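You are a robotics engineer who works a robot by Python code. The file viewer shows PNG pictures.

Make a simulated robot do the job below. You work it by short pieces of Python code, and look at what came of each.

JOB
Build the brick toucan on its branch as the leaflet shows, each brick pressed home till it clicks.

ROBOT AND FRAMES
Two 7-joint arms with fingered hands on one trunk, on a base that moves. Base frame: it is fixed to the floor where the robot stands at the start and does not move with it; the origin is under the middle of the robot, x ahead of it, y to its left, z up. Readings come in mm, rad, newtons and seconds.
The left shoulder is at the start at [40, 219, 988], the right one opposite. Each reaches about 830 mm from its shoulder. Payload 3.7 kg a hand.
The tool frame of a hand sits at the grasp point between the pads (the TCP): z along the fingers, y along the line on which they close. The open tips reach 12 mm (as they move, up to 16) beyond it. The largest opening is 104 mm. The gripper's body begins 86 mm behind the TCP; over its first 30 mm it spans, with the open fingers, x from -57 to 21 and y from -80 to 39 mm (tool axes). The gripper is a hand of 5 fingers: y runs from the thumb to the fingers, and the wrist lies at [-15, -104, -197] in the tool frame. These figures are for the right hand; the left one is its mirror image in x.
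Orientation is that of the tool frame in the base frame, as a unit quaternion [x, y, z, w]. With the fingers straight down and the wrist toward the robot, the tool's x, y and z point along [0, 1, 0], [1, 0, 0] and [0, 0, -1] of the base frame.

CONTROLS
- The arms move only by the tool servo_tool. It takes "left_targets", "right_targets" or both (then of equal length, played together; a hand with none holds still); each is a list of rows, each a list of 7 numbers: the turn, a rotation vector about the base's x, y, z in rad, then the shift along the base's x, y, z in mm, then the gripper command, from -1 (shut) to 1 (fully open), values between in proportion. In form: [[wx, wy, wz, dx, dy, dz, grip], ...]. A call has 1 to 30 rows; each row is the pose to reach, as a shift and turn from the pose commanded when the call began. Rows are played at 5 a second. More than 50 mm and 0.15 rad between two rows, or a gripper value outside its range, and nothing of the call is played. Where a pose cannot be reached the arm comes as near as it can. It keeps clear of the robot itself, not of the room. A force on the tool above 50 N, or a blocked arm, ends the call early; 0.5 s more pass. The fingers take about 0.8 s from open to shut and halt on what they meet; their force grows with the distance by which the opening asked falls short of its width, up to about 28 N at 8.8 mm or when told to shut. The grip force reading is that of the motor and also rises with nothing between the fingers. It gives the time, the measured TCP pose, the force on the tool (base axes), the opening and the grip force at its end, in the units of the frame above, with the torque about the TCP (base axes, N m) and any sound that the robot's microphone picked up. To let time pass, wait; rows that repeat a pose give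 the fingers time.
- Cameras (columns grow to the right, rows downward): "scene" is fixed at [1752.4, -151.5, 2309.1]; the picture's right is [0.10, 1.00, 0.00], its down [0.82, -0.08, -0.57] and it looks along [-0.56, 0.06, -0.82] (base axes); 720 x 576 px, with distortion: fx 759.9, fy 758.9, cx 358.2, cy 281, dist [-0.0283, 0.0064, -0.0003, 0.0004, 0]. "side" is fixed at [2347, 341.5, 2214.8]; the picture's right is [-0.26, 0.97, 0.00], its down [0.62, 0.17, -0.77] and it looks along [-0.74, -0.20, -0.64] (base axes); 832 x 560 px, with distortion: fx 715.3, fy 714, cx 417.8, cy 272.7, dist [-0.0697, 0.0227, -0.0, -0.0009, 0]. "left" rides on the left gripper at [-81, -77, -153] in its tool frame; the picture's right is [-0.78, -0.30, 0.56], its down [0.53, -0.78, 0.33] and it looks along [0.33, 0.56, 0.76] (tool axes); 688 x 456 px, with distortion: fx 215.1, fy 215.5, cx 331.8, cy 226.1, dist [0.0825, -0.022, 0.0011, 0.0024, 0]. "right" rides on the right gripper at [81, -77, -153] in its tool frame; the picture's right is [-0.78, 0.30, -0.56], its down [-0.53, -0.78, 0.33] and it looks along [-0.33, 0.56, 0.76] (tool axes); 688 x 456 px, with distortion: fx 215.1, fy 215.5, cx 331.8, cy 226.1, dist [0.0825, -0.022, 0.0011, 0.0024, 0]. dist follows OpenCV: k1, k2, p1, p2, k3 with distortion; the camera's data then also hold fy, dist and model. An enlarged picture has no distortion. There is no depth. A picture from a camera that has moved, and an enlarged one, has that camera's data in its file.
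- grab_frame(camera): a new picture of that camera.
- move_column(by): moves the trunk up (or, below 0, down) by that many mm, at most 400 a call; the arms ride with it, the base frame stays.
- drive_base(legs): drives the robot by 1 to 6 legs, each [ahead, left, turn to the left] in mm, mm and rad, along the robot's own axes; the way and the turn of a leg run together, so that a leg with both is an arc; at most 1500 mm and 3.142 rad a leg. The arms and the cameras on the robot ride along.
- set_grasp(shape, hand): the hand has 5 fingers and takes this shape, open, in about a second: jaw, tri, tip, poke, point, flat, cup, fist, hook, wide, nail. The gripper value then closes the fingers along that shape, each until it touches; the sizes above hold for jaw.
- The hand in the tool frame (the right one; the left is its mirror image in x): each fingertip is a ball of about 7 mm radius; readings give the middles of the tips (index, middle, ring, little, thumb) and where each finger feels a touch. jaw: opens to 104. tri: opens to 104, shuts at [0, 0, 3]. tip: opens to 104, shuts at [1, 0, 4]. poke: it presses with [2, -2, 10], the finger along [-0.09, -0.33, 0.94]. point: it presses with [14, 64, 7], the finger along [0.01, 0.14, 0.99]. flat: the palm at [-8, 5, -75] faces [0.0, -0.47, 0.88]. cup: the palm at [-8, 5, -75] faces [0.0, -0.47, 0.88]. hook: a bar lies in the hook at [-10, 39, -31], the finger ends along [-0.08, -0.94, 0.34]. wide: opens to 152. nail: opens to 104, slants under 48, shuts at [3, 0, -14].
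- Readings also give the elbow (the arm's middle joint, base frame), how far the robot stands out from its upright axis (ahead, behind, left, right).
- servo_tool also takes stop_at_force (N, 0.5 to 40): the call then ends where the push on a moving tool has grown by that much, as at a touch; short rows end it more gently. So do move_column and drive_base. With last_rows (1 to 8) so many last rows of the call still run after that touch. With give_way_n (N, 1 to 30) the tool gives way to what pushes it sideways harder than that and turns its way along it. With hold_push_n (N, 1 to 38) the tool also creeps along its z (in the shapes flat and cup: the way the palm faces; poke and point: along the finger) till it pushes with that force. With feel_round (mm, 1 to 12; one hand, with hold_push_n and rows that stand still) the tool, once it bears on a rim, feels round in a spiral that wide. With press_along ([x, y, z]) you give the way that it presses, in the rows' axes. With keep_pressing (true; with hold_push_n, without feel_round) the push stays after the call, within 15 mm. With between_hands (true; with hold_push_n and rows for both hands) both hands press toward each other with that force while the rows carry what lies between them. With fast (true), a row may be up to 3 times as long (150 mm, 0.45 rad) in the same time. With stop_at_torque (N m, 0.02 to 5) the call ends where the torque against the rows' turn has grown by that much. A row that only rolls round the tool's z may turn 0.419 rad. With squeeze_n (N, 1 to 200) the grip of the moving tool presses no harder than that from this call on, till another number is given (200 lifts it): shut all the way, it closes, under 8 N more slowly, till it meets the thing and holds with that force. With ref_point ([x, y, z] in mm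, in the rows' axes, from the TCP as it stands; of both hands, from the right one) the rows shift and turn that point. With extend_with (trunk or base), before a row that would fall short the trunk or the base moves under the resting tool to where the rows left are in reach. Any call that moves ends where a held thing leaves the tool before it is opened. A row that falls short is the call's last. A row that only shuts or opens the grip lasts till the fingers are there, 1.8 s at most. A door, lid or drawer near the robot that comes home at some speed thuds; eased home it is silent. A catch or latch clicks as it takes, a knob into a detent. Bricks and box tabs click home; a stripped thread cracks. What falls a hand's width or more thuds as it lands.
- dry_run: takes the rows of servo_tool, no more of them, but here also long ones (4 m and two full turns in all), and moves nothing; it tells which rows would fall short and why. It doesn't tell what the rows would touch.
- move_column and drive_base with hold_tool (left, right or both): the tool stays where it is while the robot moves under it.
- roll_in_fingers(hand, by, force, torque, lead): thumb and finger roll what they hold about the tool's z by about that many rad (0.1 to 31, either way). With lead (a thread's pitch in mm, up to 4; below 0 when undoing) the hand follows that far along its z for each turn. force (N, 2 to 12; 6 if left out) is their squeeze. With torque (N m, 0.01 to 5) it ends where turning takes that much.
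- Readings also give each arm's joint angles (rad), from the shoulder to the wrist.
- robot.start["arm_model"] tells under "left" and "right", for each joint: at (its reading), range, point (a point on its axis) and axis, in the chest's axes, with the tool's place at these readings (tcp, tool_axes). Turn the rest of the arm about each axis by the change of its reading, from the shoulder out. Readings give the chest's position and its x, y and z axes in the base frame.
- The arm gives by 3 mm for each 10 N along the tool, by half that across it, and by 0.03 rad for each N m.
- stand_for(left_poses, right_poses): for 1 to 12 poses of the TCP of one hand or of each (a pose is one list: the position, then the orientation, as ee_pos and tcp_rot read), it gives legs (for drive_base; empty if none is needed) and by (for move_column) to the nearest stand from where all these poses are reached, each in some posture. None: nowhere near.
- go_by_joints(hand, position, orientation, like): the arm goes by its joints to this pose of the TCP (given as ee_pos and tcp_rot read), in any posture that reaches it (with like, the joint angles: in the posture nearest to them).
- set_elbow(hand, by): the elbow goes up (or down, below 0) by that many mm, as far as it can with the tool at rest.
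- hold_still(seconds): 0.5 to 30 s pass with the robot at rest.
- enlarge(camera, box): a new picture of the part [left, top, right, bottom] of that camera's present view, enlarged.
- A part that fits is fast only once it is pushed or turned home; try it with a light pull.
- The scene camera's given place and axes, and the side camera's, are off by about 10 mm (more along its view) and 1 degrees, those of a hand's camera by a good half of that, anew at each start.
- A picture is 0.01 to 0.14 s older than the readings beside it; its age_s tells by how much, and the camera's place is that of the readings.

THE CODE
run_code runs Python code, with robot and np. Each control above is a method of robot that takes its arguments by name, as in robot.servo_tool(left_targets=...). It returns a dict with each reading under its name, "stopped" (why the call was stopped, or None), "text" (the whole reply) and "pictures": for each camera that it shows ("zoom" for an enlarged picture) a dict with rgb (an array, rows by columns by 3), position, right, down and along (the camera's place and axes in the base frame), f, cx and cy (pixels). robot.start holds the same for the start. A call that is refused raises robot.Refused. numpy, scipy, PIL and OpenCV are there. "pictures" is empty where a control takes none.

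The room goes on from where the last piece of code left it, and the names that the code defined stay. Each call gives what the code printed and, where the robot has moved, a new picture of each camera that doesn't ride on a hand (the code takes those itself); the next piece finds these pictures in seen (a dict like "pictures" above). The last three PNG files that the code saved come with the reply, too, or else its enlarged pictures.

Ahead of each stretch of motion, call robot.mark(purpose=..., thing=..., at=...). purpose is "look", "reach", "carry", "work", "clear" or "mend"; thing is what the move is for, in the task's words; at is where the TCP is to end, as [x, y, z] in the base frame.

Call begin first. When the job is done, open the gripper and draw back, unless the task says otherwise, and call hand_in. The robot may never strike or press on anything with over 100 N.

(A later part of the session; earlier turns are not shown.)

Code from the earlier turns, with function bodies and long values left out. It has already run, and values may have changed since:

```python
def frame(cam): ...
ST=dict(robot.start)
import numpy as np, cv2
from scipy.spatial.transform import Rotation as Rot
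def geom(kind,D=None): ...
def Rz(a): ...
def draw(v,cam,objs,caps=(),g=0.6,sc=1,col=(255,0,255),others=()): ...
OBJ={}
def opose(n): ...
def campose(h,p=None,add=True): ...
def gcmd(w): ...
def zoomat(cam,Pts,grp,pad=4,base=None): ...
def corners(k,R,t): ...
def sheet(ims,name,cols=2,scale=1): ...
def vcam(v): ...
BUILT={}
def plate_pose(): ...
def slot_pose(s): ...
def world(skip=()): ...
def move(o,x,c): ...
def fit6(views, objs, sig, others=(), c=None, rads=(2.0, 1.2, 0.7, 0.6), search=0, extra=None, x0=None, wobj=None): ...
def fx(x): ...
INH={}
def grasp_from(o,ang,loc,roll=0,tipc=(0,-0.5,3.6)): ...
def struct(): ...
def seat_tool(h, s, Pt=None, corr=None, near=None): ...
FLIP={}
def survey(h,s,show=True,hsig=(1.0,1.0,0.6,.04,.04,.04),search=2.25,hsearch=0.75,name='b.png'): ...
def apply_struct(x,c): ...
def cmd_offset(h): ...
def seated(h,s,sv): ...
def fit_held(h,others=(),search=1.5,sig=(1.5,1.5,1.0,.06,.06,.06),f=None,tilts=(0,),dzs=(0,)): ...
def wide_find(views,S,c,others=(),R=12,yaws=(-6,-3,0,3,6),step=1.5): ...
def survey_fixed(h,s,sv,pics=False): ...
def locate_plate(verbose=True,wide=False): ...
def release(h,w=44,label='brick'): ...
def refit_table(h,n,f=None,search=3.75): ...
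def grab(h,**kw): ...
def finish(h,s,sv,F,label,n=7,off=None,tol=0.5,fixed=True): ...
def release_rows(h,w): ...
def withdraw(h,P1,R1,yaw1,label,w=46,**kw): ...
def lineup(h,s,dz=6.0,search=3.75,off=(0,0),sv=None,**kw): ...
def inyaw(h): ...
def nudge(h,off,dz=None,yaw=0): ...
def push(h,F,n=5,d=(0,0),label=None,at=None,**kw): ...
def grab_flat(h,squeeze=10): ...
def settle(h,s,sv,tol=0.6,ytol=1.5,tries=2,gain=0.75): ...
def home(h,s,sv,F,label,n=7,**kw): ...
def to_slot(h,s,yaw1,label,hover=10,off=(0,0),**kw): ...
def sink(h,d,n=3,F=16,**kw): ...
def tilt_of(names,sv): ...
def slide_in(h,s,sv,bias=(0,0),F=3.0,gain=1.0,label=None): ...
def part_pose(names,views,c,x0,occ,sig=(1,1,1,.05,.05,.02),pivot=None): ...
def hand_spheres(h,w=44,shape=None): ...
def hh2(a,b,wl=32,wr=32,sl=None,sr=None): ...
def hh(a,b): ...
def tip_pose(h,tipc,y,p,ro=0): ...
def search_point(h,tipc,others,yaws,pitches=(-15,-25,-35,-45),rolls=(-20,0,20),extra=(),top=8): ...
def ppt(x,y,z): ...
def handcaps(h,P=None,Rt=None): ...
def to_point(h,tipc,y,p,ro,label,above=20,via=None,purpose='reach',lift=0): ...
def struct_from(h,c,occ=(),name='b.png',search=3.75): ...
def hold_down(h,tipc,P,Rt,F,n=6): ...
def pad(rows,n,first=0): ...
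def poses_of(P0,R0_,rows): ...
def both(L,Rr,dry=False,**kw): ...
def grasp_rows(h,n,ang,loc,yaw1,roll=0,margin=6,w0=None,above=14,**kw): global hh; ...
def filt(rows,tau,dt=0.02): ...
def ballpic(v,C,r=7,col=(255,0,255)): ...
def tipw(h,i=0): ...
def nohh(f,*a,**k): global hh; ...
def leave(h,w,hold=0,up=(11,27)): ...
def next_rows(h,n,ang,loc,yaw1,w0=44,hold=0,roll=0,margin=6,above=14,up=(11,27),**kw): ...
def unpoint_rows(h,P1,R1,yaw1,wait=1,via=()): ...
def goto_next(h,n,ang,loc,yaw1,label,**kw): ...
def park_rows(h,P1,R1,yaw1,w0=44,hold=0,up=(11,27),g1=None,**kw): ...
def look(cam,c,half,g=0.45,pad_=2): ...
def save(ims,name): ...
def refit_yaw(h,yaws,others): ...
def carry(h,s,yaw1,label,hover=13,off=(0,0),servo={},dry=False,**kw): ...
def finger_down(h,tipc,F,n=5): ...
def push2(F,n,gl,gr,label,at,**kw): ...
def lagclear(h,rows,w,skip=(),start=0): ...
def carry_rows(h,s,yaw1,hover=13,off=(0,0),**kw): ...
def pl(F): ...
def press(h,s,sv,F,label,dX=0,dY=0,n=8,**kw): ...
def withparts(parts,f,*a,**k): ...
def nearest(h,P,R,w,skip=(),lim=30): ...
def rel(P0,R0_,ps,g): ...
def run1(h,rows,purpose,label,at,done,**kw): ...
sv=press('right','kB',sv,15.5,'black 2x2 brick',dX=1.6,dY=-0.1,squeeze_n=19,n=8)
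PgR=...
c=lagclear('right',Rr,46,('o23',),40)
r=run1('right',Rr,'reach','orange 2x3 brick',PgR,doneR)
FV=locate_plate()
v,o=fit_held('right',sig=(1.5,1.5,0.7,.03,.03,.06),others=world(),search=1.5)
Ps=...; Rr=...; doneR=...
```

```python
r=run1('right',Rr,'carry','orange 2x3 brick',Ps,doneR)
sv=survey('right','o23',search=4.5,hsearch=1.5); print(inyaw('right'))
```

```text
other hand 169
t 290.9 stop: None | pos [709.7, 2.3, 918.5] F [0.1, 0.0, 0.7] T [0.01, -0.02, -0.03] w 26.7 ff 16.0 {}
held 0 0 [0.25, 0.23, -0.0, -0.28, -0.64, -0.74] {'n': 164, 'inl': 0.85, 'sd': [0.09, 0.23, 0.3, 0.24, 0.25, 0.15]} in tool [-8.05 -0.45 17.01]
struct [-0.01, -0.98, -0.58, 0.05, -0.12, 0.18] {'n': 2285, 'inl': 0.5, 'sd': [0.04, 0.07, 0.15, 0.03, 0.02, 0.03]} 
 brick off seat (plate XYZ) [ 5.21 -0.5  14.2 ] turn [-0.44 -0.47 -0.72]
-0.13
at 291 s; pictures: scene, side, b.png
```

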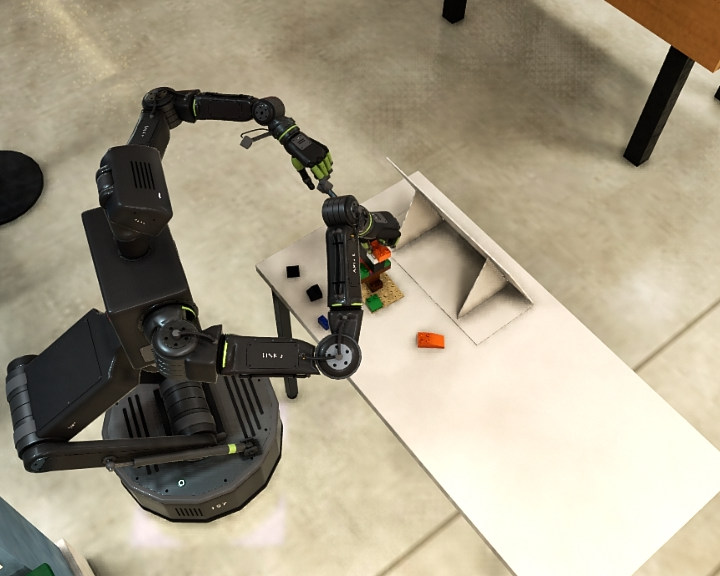

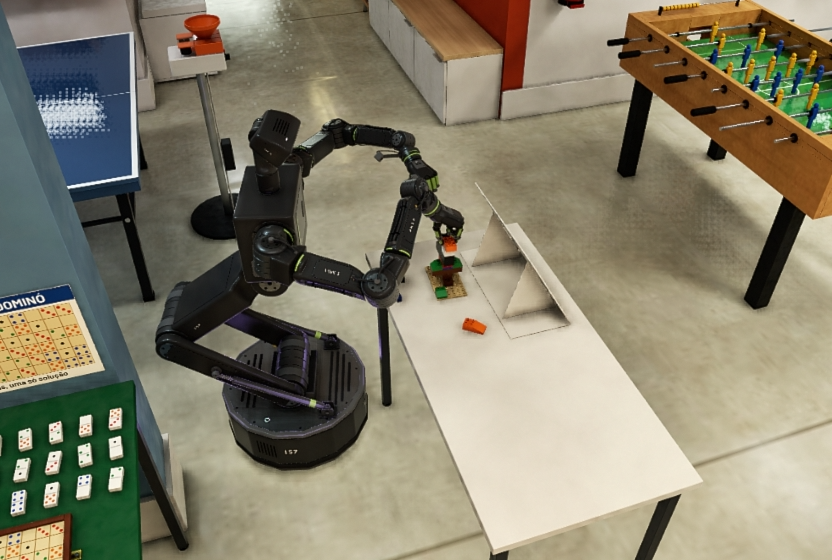

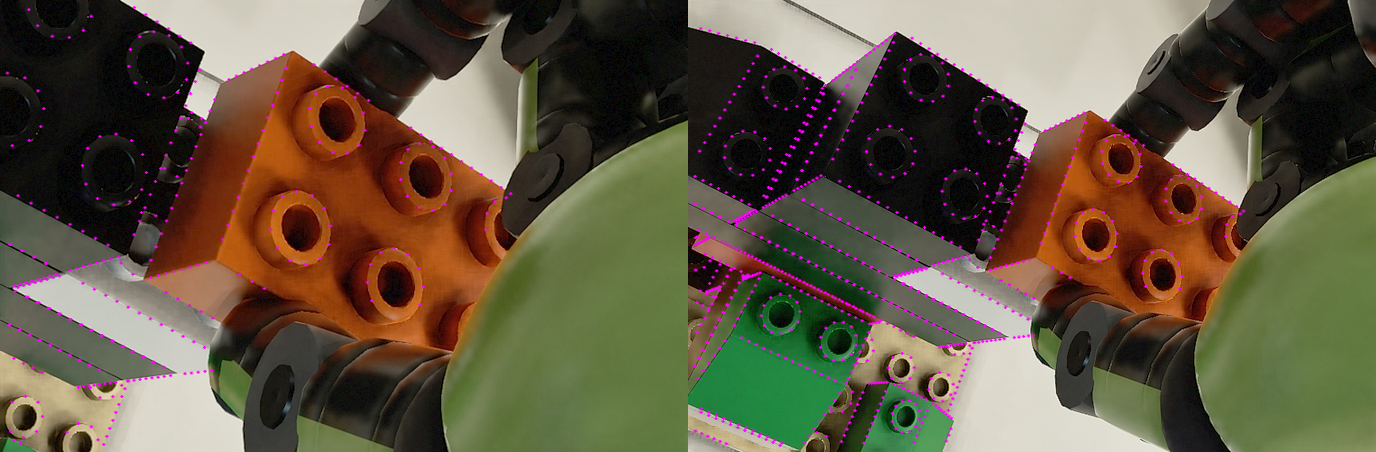

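```python
def parts_fit(views,x0,c,occ,groups):
    Rp=plate_pose()[1]; inv={s:n for n,s in BUILT.items()}; allo={'plate':plate_pose(),**{s:(OBJ[n]['kind'],*slot_pose(s)) for n,s in BUILT.items()}}
    for g in groups:
        S=[allo[s] for s in g if s in allo]; oth=[move(o,x0,c) for s,o in allo.items() if s not in g]+list(occ)
        x,i=fit6(views,S,(2,2,1.5,.02,.02,.03),oth,c=c,x0=x0,search=1.5); print(g,'shift',(Rp.T@(x[:3]-x0[:3])).round(2),'turn',np.degrees(Rp.T@x[3:]).round(2),i)
GR3=[['plate','gL','gR','n24'],['n26','gF','gB','bp'],['k26','k24','ksT'],['kA','w22','kB','o23','ksH','b12','os','kp']]
print('right cam'); parts_fit(sv['views'][1:],sv['x'],sv['c'],[sv['oh']],GR3)
FV=locate_plate(); print('fixed'); parts_fit(FV,np.zeros(6),sv['c'],[sv['oh']],GR3)
x,P,Rt,vs=struct_from('left',ppt(0,0,90),occ=[sv['oh']],name='c.png'); print('left cam'); parts_fit(vs,x,ppt(0,0,90),[sv['oh']],GR3)
```

```text
right cam
['plate', 'gL', 'gR', 'n24'] shift [0.46 0.06 0.35] turn [-0.08  0.1   0.05] {'n': 766, 'inl': 0.84, 'sd': [0.4, 0.44, 0.19, 0.19, 0.17, 0.04]}
['n26', 'gF', 'gB', 'bp'] shift [-0.27 -0.4   0.95] turn [ 0.33 -0.23  0.55] {'n': 367, 'inl': 0.73, 'sd': [0.27, 0.44, 0.66, 0.31, 0.23, 0.23]}
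['k26', 'k24', 'ksT'] shift [-0.24  0.23  0.45] turn [ 0.12 -0.57  0.7 ] {'n': 470, 'inl': 0.82, 'sd': [0.13, 0.19, 0.47, 0.21, 0.25, 0.1]}
['kA', 'w22', 'kB', 'o23', 'ksH', 'b12', 'os', 'kp'] shift [-0.17  0.28  0.15] turn [ 0.45 -0.43  0.8 ] {'n': 574, 'inl': 0.72, 'sd': [0.06, 0.11, 0.26, 0.17, 0.13, 0.11]}
plate [0.1, -0.05, -0.18, -0.03, -0.13, 0.04] {'n': 3627, 'inl': 0.69, 'sd': [0.09, 0.04, 0.1, 0.03, 0.04, 0.04]} -> [692.76  -7.01] 28.04
fixed
['plate', 'gL', 'gR', 'n24'] shift [-0.16  0.21 -0.31] turn [-0.06 -0.02 -0.05] {'n': 1928, 'inl': 0.8, 'sd': [0.18, 0.18, 0.12, 0.08, 0.07, 0.05]}
['n26', 'gF', 'gB', 'bp'] shift [-0.61  0.36 -0.19] turn [-0.   -0.19  0.49] {'n': 644, 'inl': 0.79, 'sd': [0.4, 0.26, 0.21, 0.18, 0.26, 0.15]}
['k26', 'k24', 'ksT'] shift [-0.35  0.62  0.19] turn [-0.25  0.1   0.57] {'n': 445, 'inl': 0.75, 'sd': [0.55, 0.22, 0.41, 0.3, 0.4, 0.14]}
['kA', 'w22', 'kB', 'o23', 'ksH', 'b12', 'os', 'kp'] shift [-0.55  0.26 -0.07] turn [-0.13 -0.44  0.25] {'n': 207, 'inl': 0.71, 'sd': [0.52, 0.14, 0.52, 0.46, 0.57, 0.35]}
struct [-2.29, -0.19, -0.49, -0.08, -0.01, 0.26] {'n': 2749, 'inl': 0.54, 'sd': [0.11, 0.11, 0.09, 0.04, 0.04, 0.04]}
left cam
['plate', 'gL', 'gR', 'n24'] shift [-0.46 -0.31  0.44] turn [-0.02  0.12  0.08] {'n': 1114, 'inl': 0.71, 'sd': [0.21, 0.24, 0.25, 0.11, 0.07, 0.06]}
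['n26', 'gF', 'gB', 'bp'] shift [ 0.47  0.17 -0.31] turn [-0.16 -0.17  0.46] {'n': 497, 'inl': 0.69, 'sd': [0.39, 0.37, 0.3, 0.2, 0.19, 0.15]}
['k26', 'k24', 'ksT'] shift [ 0.54  0.33 -0.11] turn [-0.22 -0.59  0.59] {'n': 576, 'inl': 0.68, 'sd': [0.36, 0.38, 0.25, 0.18, 0.13, 0.08]}
['kA', 'w22', 'kB', 'o23', 'ksH', 'b12', 'os', 'kp'] shift [ 0.31  0.39 -0.18] turn [-0.02 -0.04  0.84] {'n': 428, 'inl': 0.7, 'sd': [0.47, 0.49, 0.21, 0.24, 0.17, 0.17]}
at 291 s; pictures: c.png
```

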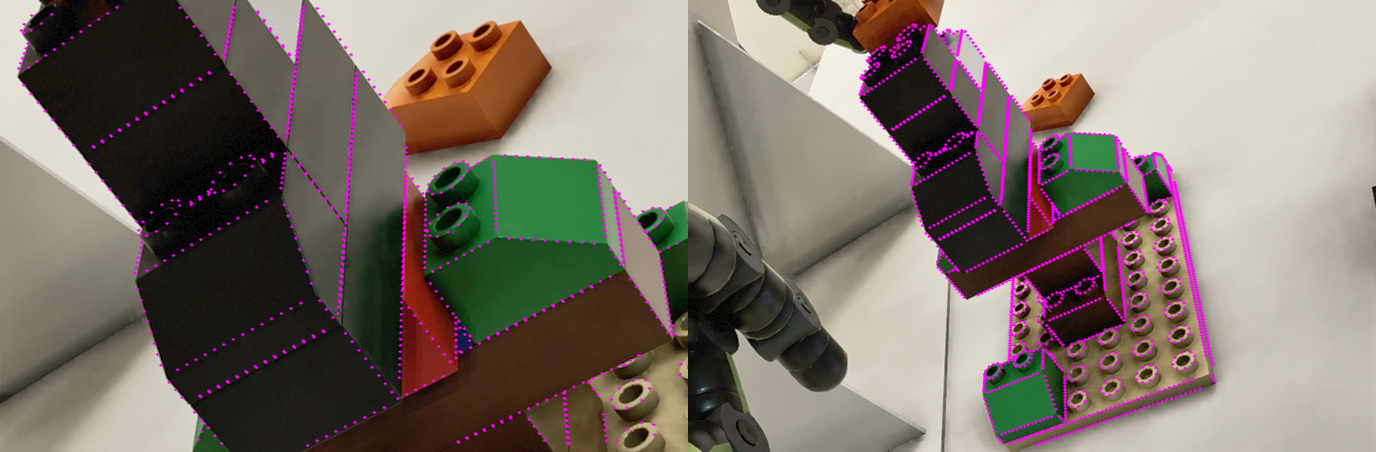

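```python
def survey(h,s,show=True,hsig=(1.0,1.0,0.6,.04,.04,.04),search=2.25,hsearch=0.75,name='b.png'):
    f=frame(h); P,Rt=campose(h,f); caps=handcaps(h,P,Rt)+handcaps('left' if h=='right' else 'right')
    vh,oh=fit_held(h,f=f,sig=hsig,search=hsearch,others=struct()); S=struct(); k=INH[h][0]; R,t=slot_pose(s); g=vh['grp']
    top=[o for o in S if o[2][2]-S[0][2][2]>85]; low=[o for o in S if o[2][2]-S[0][2][2]<=85]
    near=np.vstack([corners(k,R,t-[0,0,geom(k)['h']+12]),corners(k,R,t)]); near=t+(near-t)*[1.7,1.7,1]
    vs=[zoomat(h,near,g,3,f),zoomat(h,np.vstack([corners(*o) for o in top]),g,2,f)]
    for v in vs: v['caps']=caps
    x,info=fit6(vs,top,(2,2,1.2,.008,.008,.015),[oh]+low,c=t,search=search)
    Ps,Rs=seat_tool(h,s,corr=(x,t)); _,Rsl,tsl=move((k,R,t),x,t); Rsl=Rsl@Rz(np.radians(FLIP.get(s,0)))
    Rp=plate_pose()[1]
    off=Rp.T@(oh[2]-tsl); ang=np.degrees(Rp.T@Rot.from_matrix(oh[1]@Rsl.T).as_rotvec())
    print('top',fx(x),info,'\n brick off seat (plate XYZ)',off,'turn',ang)
    if show:
        O=[move(o,x,t) for o in top]+[oh]
        sheet([draw(vh,vcam(vh),O,caps,g=0.5),draw(vs[1],vcam(vs[1]),O,caps,g=0.5)],name)
    return dict(P=P,R=Rt,Ps=Ps,Rs=Rs,off=off,ang=ang,x=x,c=t,views=[vh]+vs,oh=oh,info=info)
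def apply_struct(x,c):
    x=np.array(x,float); x[3:5]=0
    k,R,t=move(plate_pose(),x,c); OBJ['plate']['x']=np.array([t[0],t[1],np.arctan2(R[1,0],R[0,0])])
sv=survey('right','o23',search=3,hsearch=0.75)
assert sv['info']['inl']>0.6
sv=lineup('right','o23',dz=6.2,off=(0.8,0),sv=sv); print(inyaw('right'))
```

```text
held 0 0 [0.02, 0.02, -0.04, 0.02, 0.03, -0.01] {'n': 164, 'inl': 0.84, 'sd': [0.09, 0.23, 0.3, 0.25, 0.25, 0.15]} in tool [-8.07 -0.43 17.05]
top [-0.33, -0.88, -0.32, 0.46, -0.3, 0.66] {'n': 1084, 'inl': 0.72, 'sd': [0.03, 0.07, 0.18, 0.07, 0.06, 0.04]} 
 brick off seat (plate XYZ) [ 5.4  -0.65 13.89] turn [-0.69 -0.11 -1.25]
t 291.6 stop: None | pos [705.9, 1.0, 910.5] F [0.2, -0.4, -0.4] T [0.02, 0.02, -0.01] w 26.7 ff 16.5 {}
held 0 0 [0.02, 0.02, -0.03, 0.04, -0.01, 0.02] {'n': 145, 'inl': 0.86, 'sd': [0.11, 0.26, 0.33, 0.26, 0.31, 0.18]} in tool [-8.11 -0.42 17.07]
top [0.55, 0.87, 0.39, 0.58, -0.19, 0.01] {'n': 1023, 'inl': 0.67, 'sd': [0.03, 0.08, 0.19, 0.07, 0.07, 0.05]} 
 brick off seat (plate XYZ) [0.9  0.24 6.06] turn [-0.01  0.31 -0.26]
-0.14
at 292 s; pictures: scene, side, b.png
```

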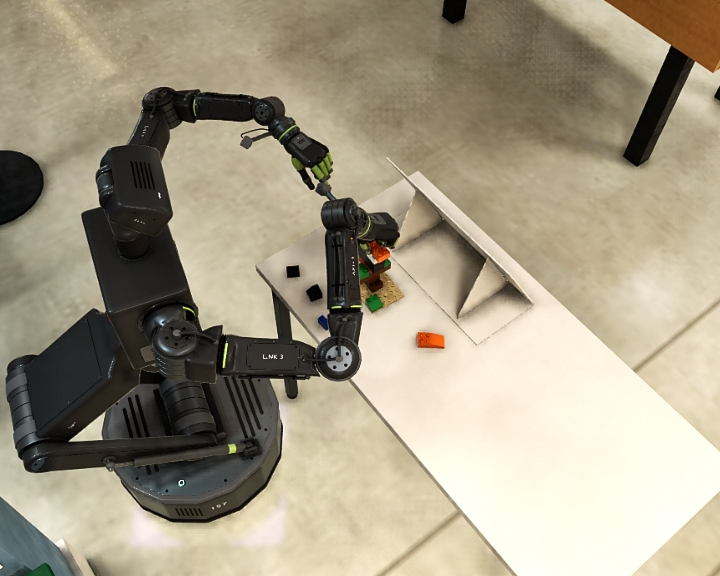

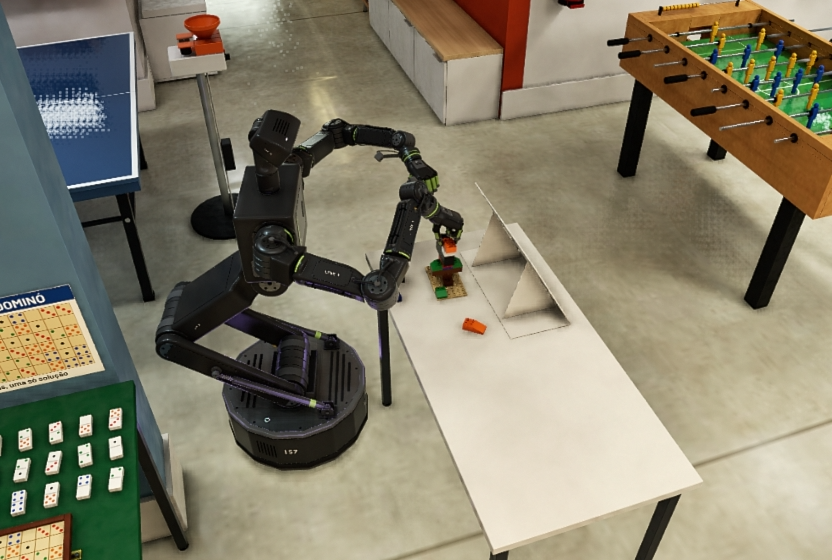

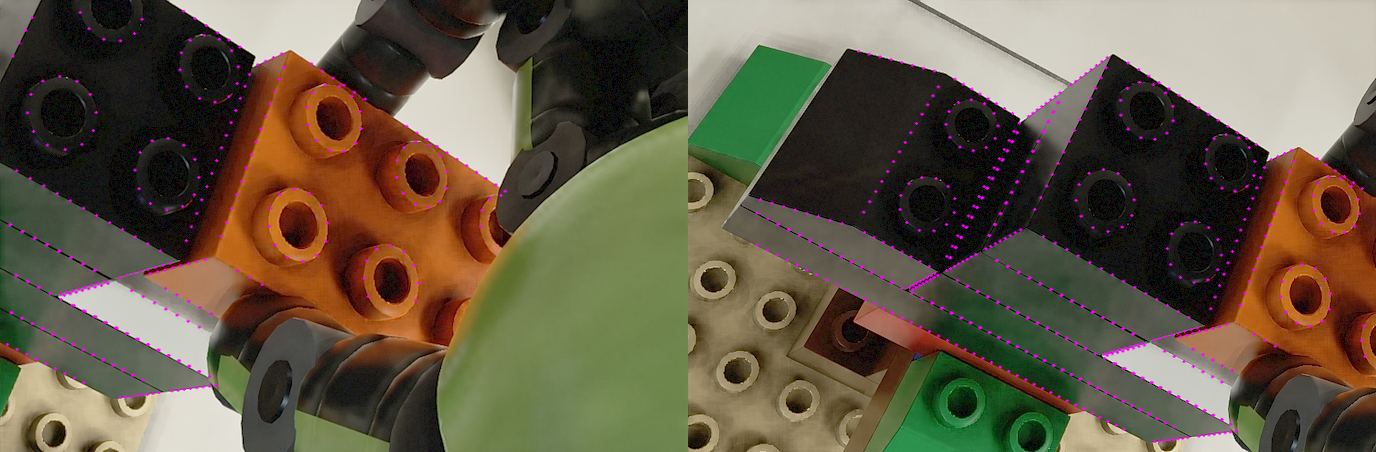

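```python
apply_struct(sv['x'],sv['c'])
sv=slide_in('right','o23',sv,F=3,gain=1.0,label='orange 2x3 brick'); print(pl(ST['right_force']))
```

```text
t 292.4 stop: None | pos [706.0, -0.4, 907.0] F [-0.1, 0.4, 0.0] T [0.02, 0.02, 0.0] w 26.7 ff 16.2 {}
[] None [1.0, 20.2, 4.1] [0.3, -20.2, 3.3]
held 0 0 [-0.01, 0.08, 0.14, 0.22, -0.37, -0.08] {'n': 136, 'inl': 0.85, 'sd': [0.14, 0.32, 0.4, 0.28, 0.39, 0.2]} in tool [-8.24 -0.34 16.88]
top [-0.73, 0.23, 0.2, 0.62, -0.13, 0.02] {'n': 1023, 'inl': 0.65, 'sd': [0.03, 0.09, 0.2, 0.07, 0.06, 0.05]} 
 brick off seat (plate XYZ) [ 0.1  -0.04  3.45] turn [ 0.02 -0.15 -0.39]
[0.1 0.4 0. ]
at 292 s; pictures: scene, side, b.png
```

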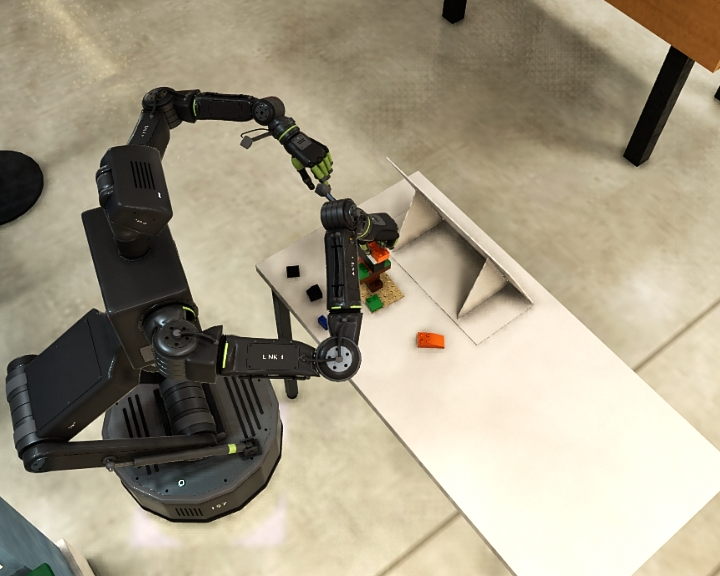

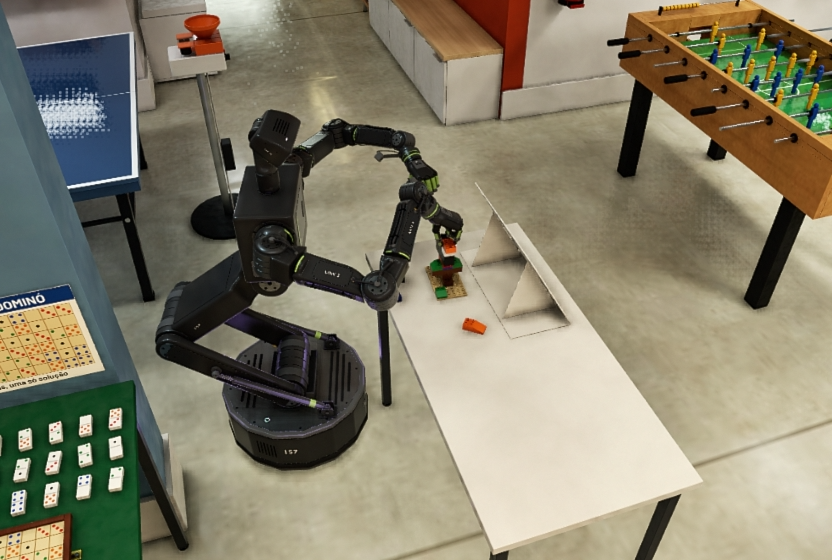

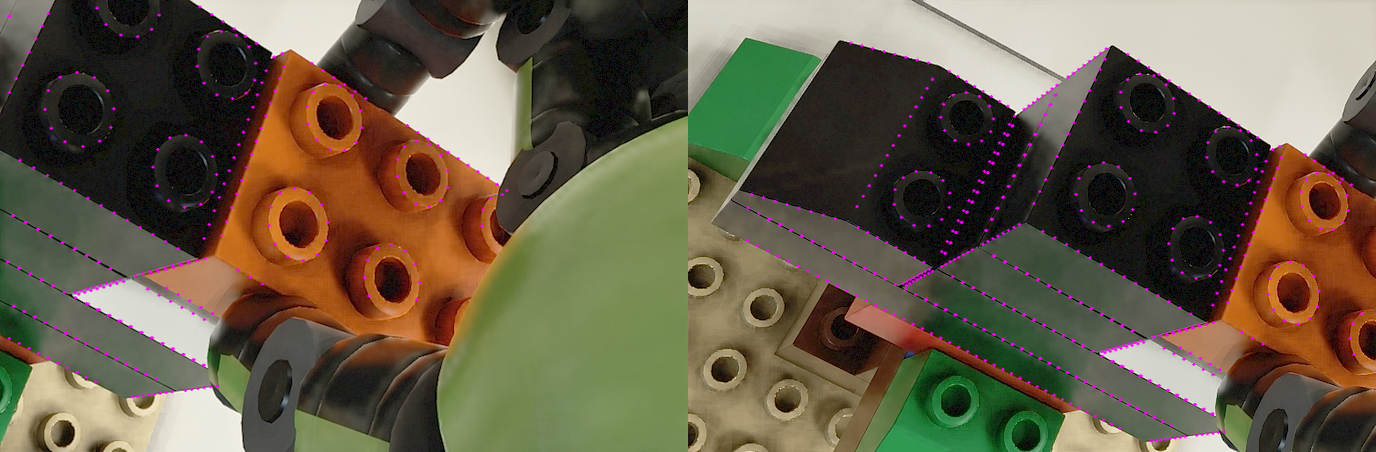

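```python
apply_struct(sv['x'],sv['c'])
sv=press('right','o23',sv,15.5,'orange 2x3 brick',dX=-0.5,dY=-0.3,squeeze_n=19,n=9)
```

```text
t 294.4 stop: None | pos [704.9, -0.2, 902.9] F [2.3, 1.7, 14.5] T [0.02, -0.01, -0.06] w 28.1 ff 18.9 {'heard': 'click'}
['heard: click'] [1.68, 0.93, 12.99] [1.4, 19.6, 3.9] [1.3, -20.2, 2.2]
force on tool, plate axes [ 2.8  0.4 14.5] [ 1.9  0.  13. ]
held 0 0 [-0.21, 0.45, 1.2, -0.4, -0.31, 0.33] {'n': 136, 'inl': 0.85, 'sd': [0.16, 0.38, 0.46, 0.3, 0.39, 0.2]} in tool [-8.31  0.11 15.67]
top [0.63, -0.95, -0.08, 0.57, -0.23, -0.04] {'n': 990, 'inl': 0.66, 'sd': [0.03, 0.08, 0.18, 0.07, 0.07, 0.05]} 
 brick off seat (plate XYZ) [ 0.41  0.24 -0.52] turn [ 0.1  -0.21 -0.07]
HEARD click
at 294 s; pictures: scene, side, b.png
```

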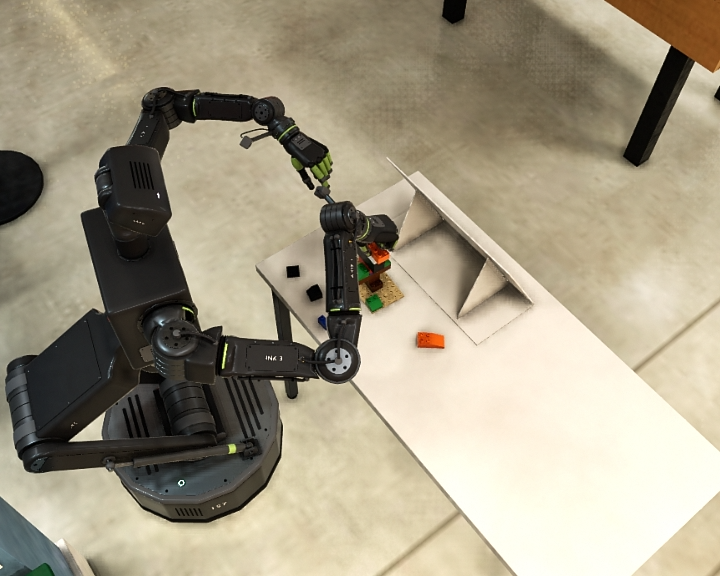

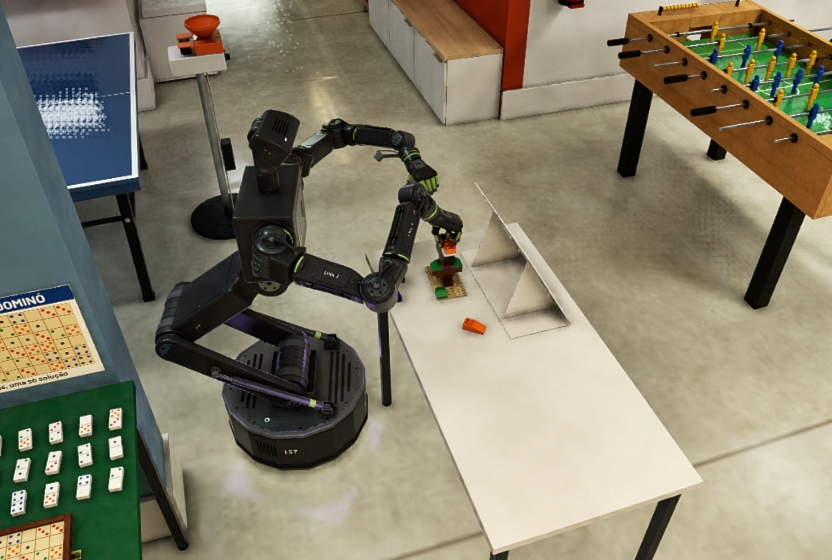

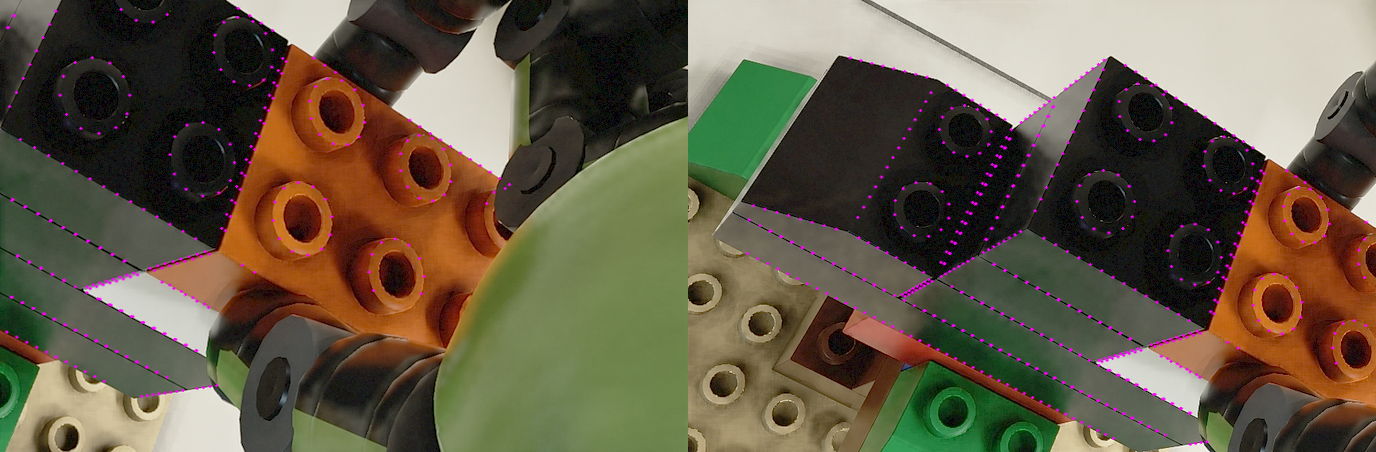

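```python
seated('right','o23',sv); FV=locate_plate()
def leave(h,w,hold=0,up=(11,27)):
    co=cmd_offset(h).mean(0); u=max(0,-co[2]-0.3); g=gcmd(w); b=plate_pose()[1]@np.array([UNL[0],UNL[1],0.]); xy=[b[0],b[1]]
    rows=([[0,0,0,b[0]*0.8,b[1]*0.8,u*0.7,-1]] if u>2 else [])+[[0,0,0,*xy,u,-1]]*hold+[[0,0,0,*xy,u,g],[0,0,0,*xy,u+1,g]]+[[0,0,0,*xy,u+z,g] for z in up]
    return [[float(x) for x in r] for r in rows],co
print('cmd offset, plate axes',pl(cmd_offset('right').mean(0)))
UNL=(0.9,0.2)
Rr,PgR,doneR=next_rows('right','ks1',-90,(-3,0,12.5),200,w0=46,up=(12,30),lift=18,need=12,side0=(15,-28),mid=[ppt(-20,-150,200)],side1=(4,-6),drop=50,d1=30)
c=lagclear('right',Rr,46,('ks1',),40); nearest('right',*grasp_from(opose('ks1'),-90,(-3,0,12.5),0),44,('ks1',))
assert min(c[5:])>11
r=run1('right',Rr,'reach','black slope (head)',PgR,doneR); print(r.get('heard'))
FV=locate_plate()
sheet([draw(v,vcam(v),struct(),v['caps'])[:563] for v in FV],'a.png')
```

```text
plate [-0.21, 0.96, -0.23, 0.02, -0.2, -0.66] {'n': 3779, 'inl': 0.7, 'sd': [0.08, 0.04, 0.09, 0.02, 0.03, 0.04]} -> [692.8   -7.02] 28.03
cmd offset, plate axes [-1.2  0.7 -8.8]
ks1 yaw 199.6 finger room 30.4
plan rows 13 extra 0 clear [22, 26, 37, 55, 72, 88, 95, 85, 74, 69, 54, 40, 34] leaf 98 other hand 999
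right lagged [6, 6, 8, 10, 14, 19, 22, 25, 33, 43, 53, 64, 74, 83, 90, 90, 85, 79, 73, 69, 68, 60, 49, 41, 38, 37, 35, 34, 34] leaf 96
[]
other hand 151
t 298.4 stop: None | pos [718.1, -147.2, 768.8] F [-0.5, -0.3, 0.8] T [0.02, 0.02, 0.01] w 44.7 ff 0.0 {}
None
plate [-0.01, 0.0, -0.27, 0.06, -0.23, 0.04] {'n': 4469, 'inl': 0.67, 'sd': [0.08, 0.04, 0.09, 0.02, 0.03, 0.04]} -> [692.79  -7.02] 28.07
at 298 s; pictures: scene, side, a.png
```

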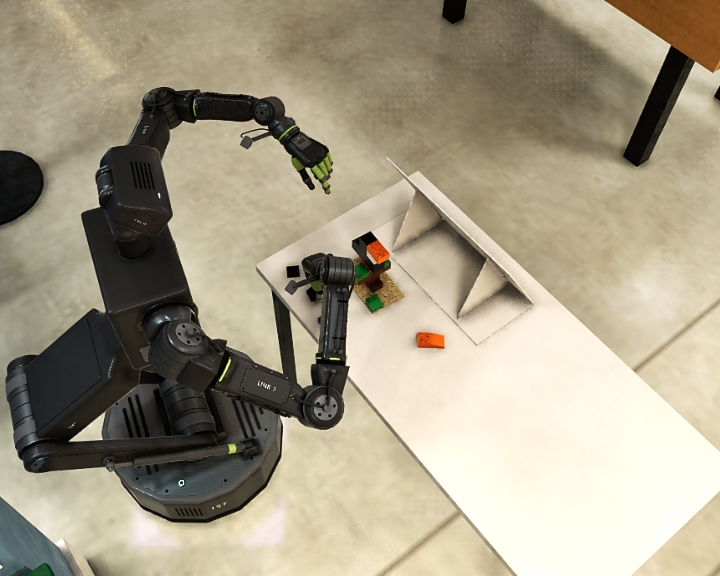

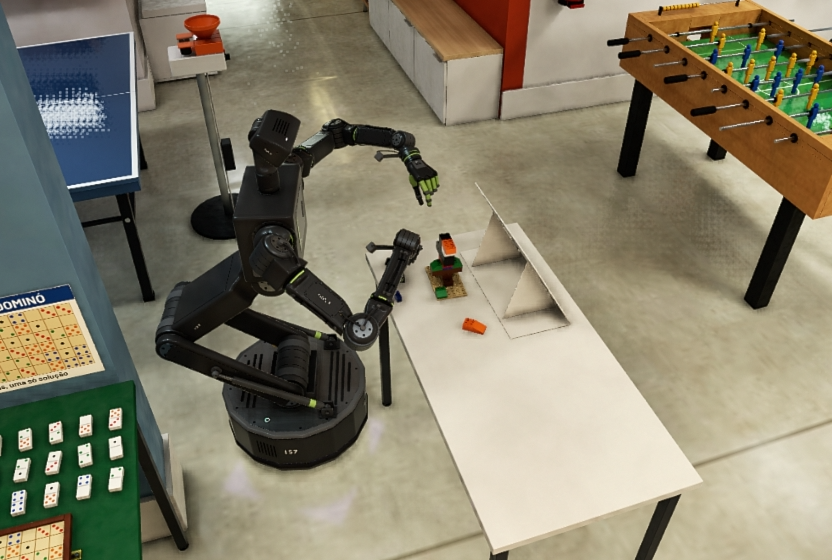

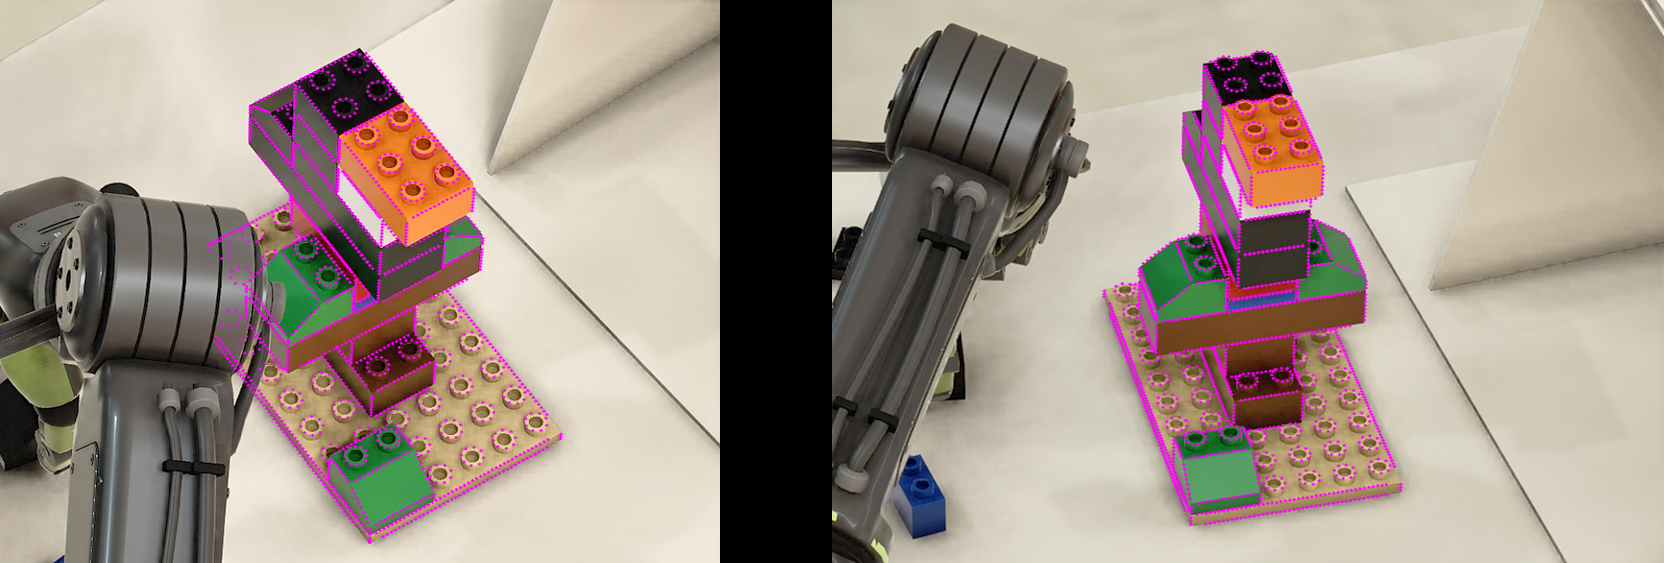

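```python
v,o=grab('right',squeeze=15); print(inyaw('right'))
v,o=fit_held('right',sig=(1.5,1.5,0.7,.03,.03,.06),others=world(),search=1.5); print(inyaw('right'))
sheet([draw(v,vcam(v),[o],v['caps'],g=0.45)],'a.png',cols=1)
Rr,Ps,doneR=carry_rows('right','ksH',119,hover=13,off=(0,0),lift=80,mid=[ppt(-30,-125,215)],drop=34,need=14)
```

```text
ks1 on table [1.34, -0.09, -0.27, 0.0, 0.0, 0.14] {'n': 130, 'inl': 0.71, 'sd': [0.15, 0.09, 0.25, 0.11, 0.11, 0.22]}
to go (tool axes) [-0.82 -0.25 11.7 ]
t 300.6 stop: None | pos [719.2, -147.4, 758.3] F [0.8, -0.8, 0.4] T [-0.01, 0.01, 0.02] w 25.0 ff 14.8 {}
grasp error (tool axes) [-0.15  0.64 -2.74] [0.1, 17.7, 4.3] [-0.4, -22.7, 3.1] [[-0.3, 13.5, 4.0], None, None, None, [0.4, -17.9, 2.5]]
held 0 0 [1.25, 1.47, 0.45, 0.25, 1.04, 0.17] {'n': 104, 'inl': 0.6, 'sd': [0.22, 0.12, 0.36, 0.61, 0.7, 0.33]} in tool [ 2.   -2.58 18.44]
-0.49
held 0 0 [0.28, -0.1, 0.45, 0.13, -0.19, -0.08] {'n': 103, 'inl': 0.67, 'sd': [0.23, 0.12, 0.36, 0.6, 0.68, 0.32]} in tool [ 2.18 -2.86 17.98]
-0.41
seat tool [679.36 -10.69 924.04] [117.65   0.74   0.72] finger room at seat 3.9
plan rows 13 extra 0 clear [46, 60, 59, 64, 76, 85, 77, 64, 51, 39, 36, 22, 9] leaf 88 other hand 999
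lagged [36, 37, 41, 45, 50, 60, 58, 58, 61, 67, 74, 78, 81, 74, 66, 58, 51, 44, 37, 33, 29, 23, 17, 13, 11, 10, 9] leaf 85
at 301 s; pictures: scene, side, a.png
```

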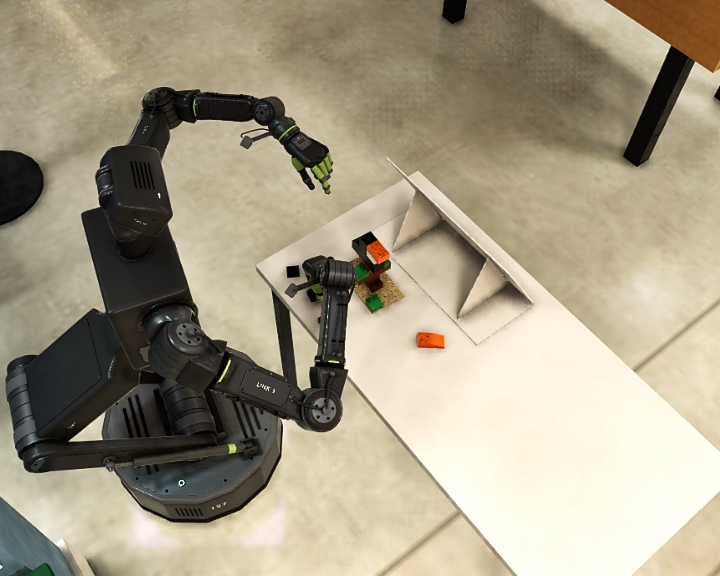

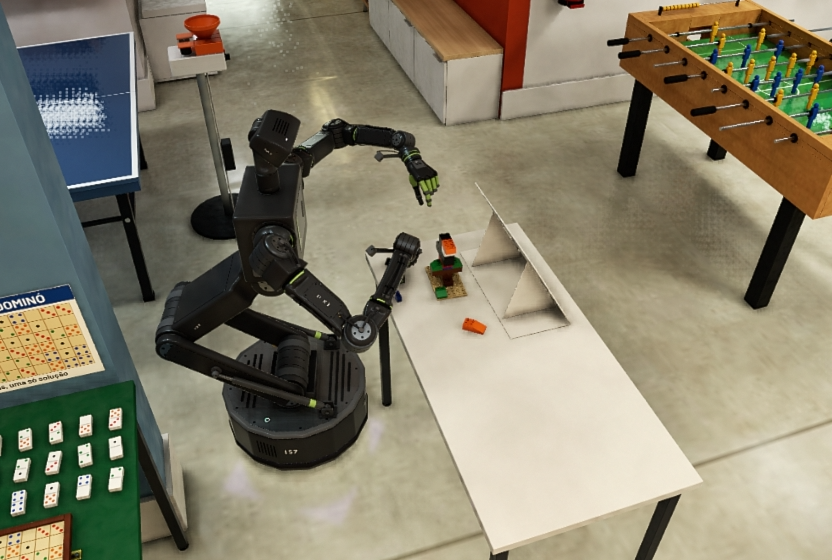

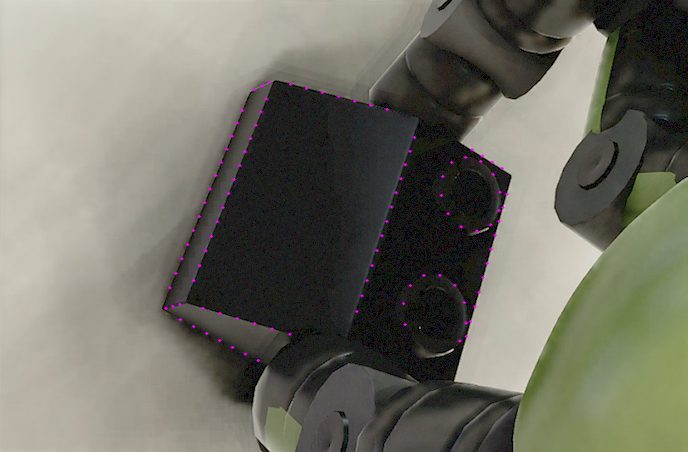

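```python
r=run1('right',Rr,'carry','black slope (head)',Ps,doneR)
sv=survey('right','ksH',search=3.75,hsearch=1.5); print(inyaw('right'))
```

```text
other hand 151
t 303.7 stop: None | pos [679.7, -9.0, 936.8] F [0.8, -0.1, -0.2] T [0.0, -0.02, 0.01] w 25.0 ff 14.7 {}
held 0 0 [-0.01, -0.11, 0.17, -0.49, 0.11, -0.13] {'n': 97, 'inl': 0.9, 'sd': [0.08, 0.19, 0.3, 0.58, 0.54, 0.27]} in tool [ 2.33 -3.04 17.78]
top [-0.57, -1.9, 0.14, 0.45, -0.09, 0.68] {'n': 968, 'inl': 0.68, 'sd': [0.05, 0.09, 0.17, 0.07, 0.07, 0.04]} 
 brick off seat (plate XYZ) [ 2.11  2.15 13.03] turn [-0.86  0.35 -0.45]
-0.29
at 304 s; pictures: scene, side, b.png
```

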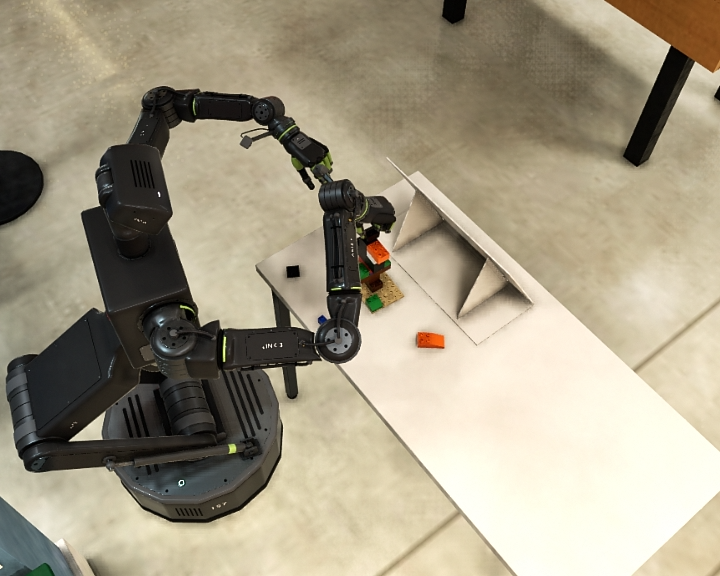

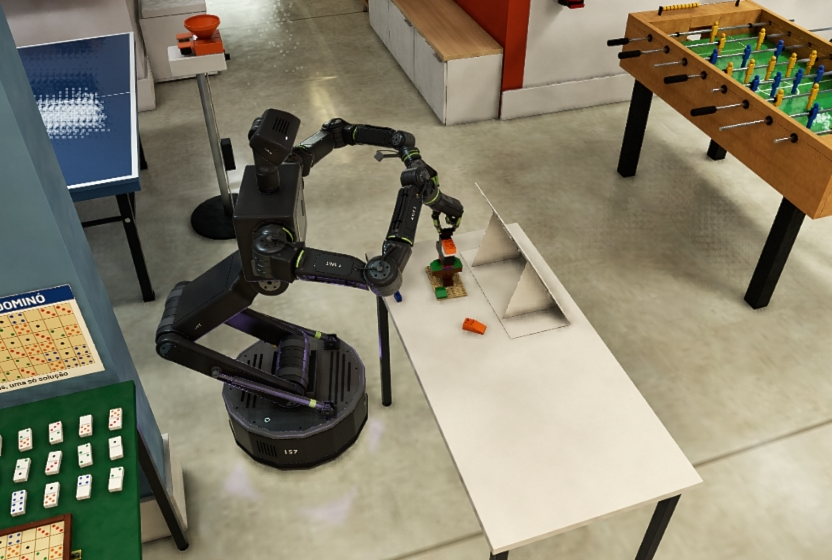

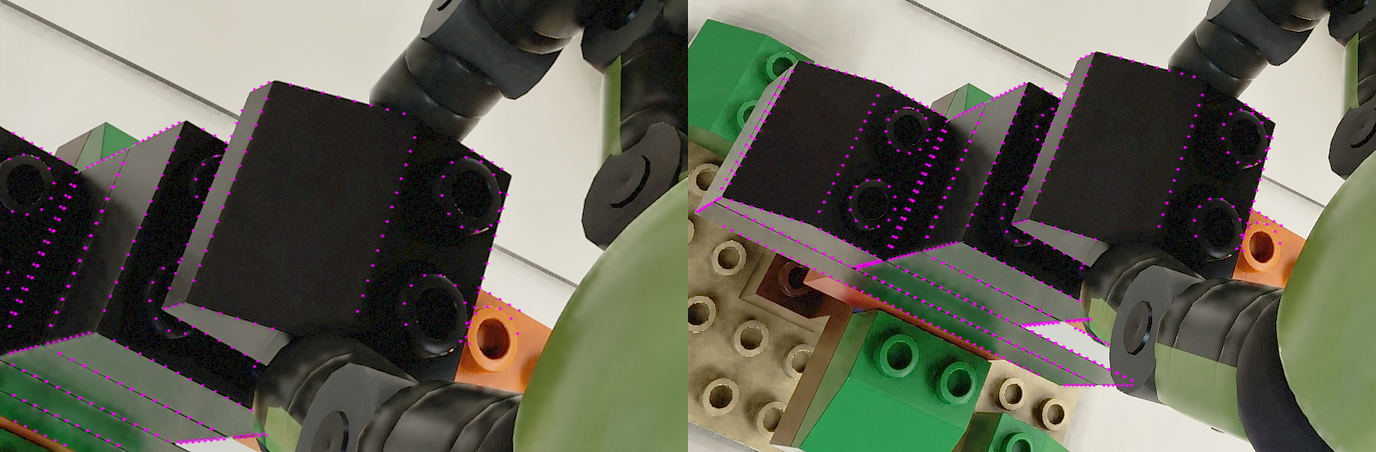

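```python
sv=lineup('right','ksH',dz=6.2,off=(-0.3,0),sv=sv); print(inyaw('right'))
```

```text
t 304.4 stop: None | pos [676.4, -13.3, 930.8] F [-0.3, -0.5, 0.9] T [0.03, 0.03, 0.01] w 25.0 ff 15.6 {}
held 0 0 [0.01, -0.03, 0.05, -0.06, 0.03, -0.02] {'n': 104, 'inl': 0.88, 'sd': [0.08, 0.2, 0.3, 0.56, 0.53, 0.28]} in tool [ 2.34 -3.08 17.72]
top [0.66, 1.09, 0.18, 0.61, -0.13, -0.18] {'n': 923, 'inl': 0.63, 'sd': [0.05, 0.11, 0.19, 0.08, 0.06, 0.05]} 
 brick off seat (plate XYZ) [-1.2  -0.79  7.35] turn [0.2  0.25 0.06]
-0.28
at 304 s; pictures: scene, side, b.png
```

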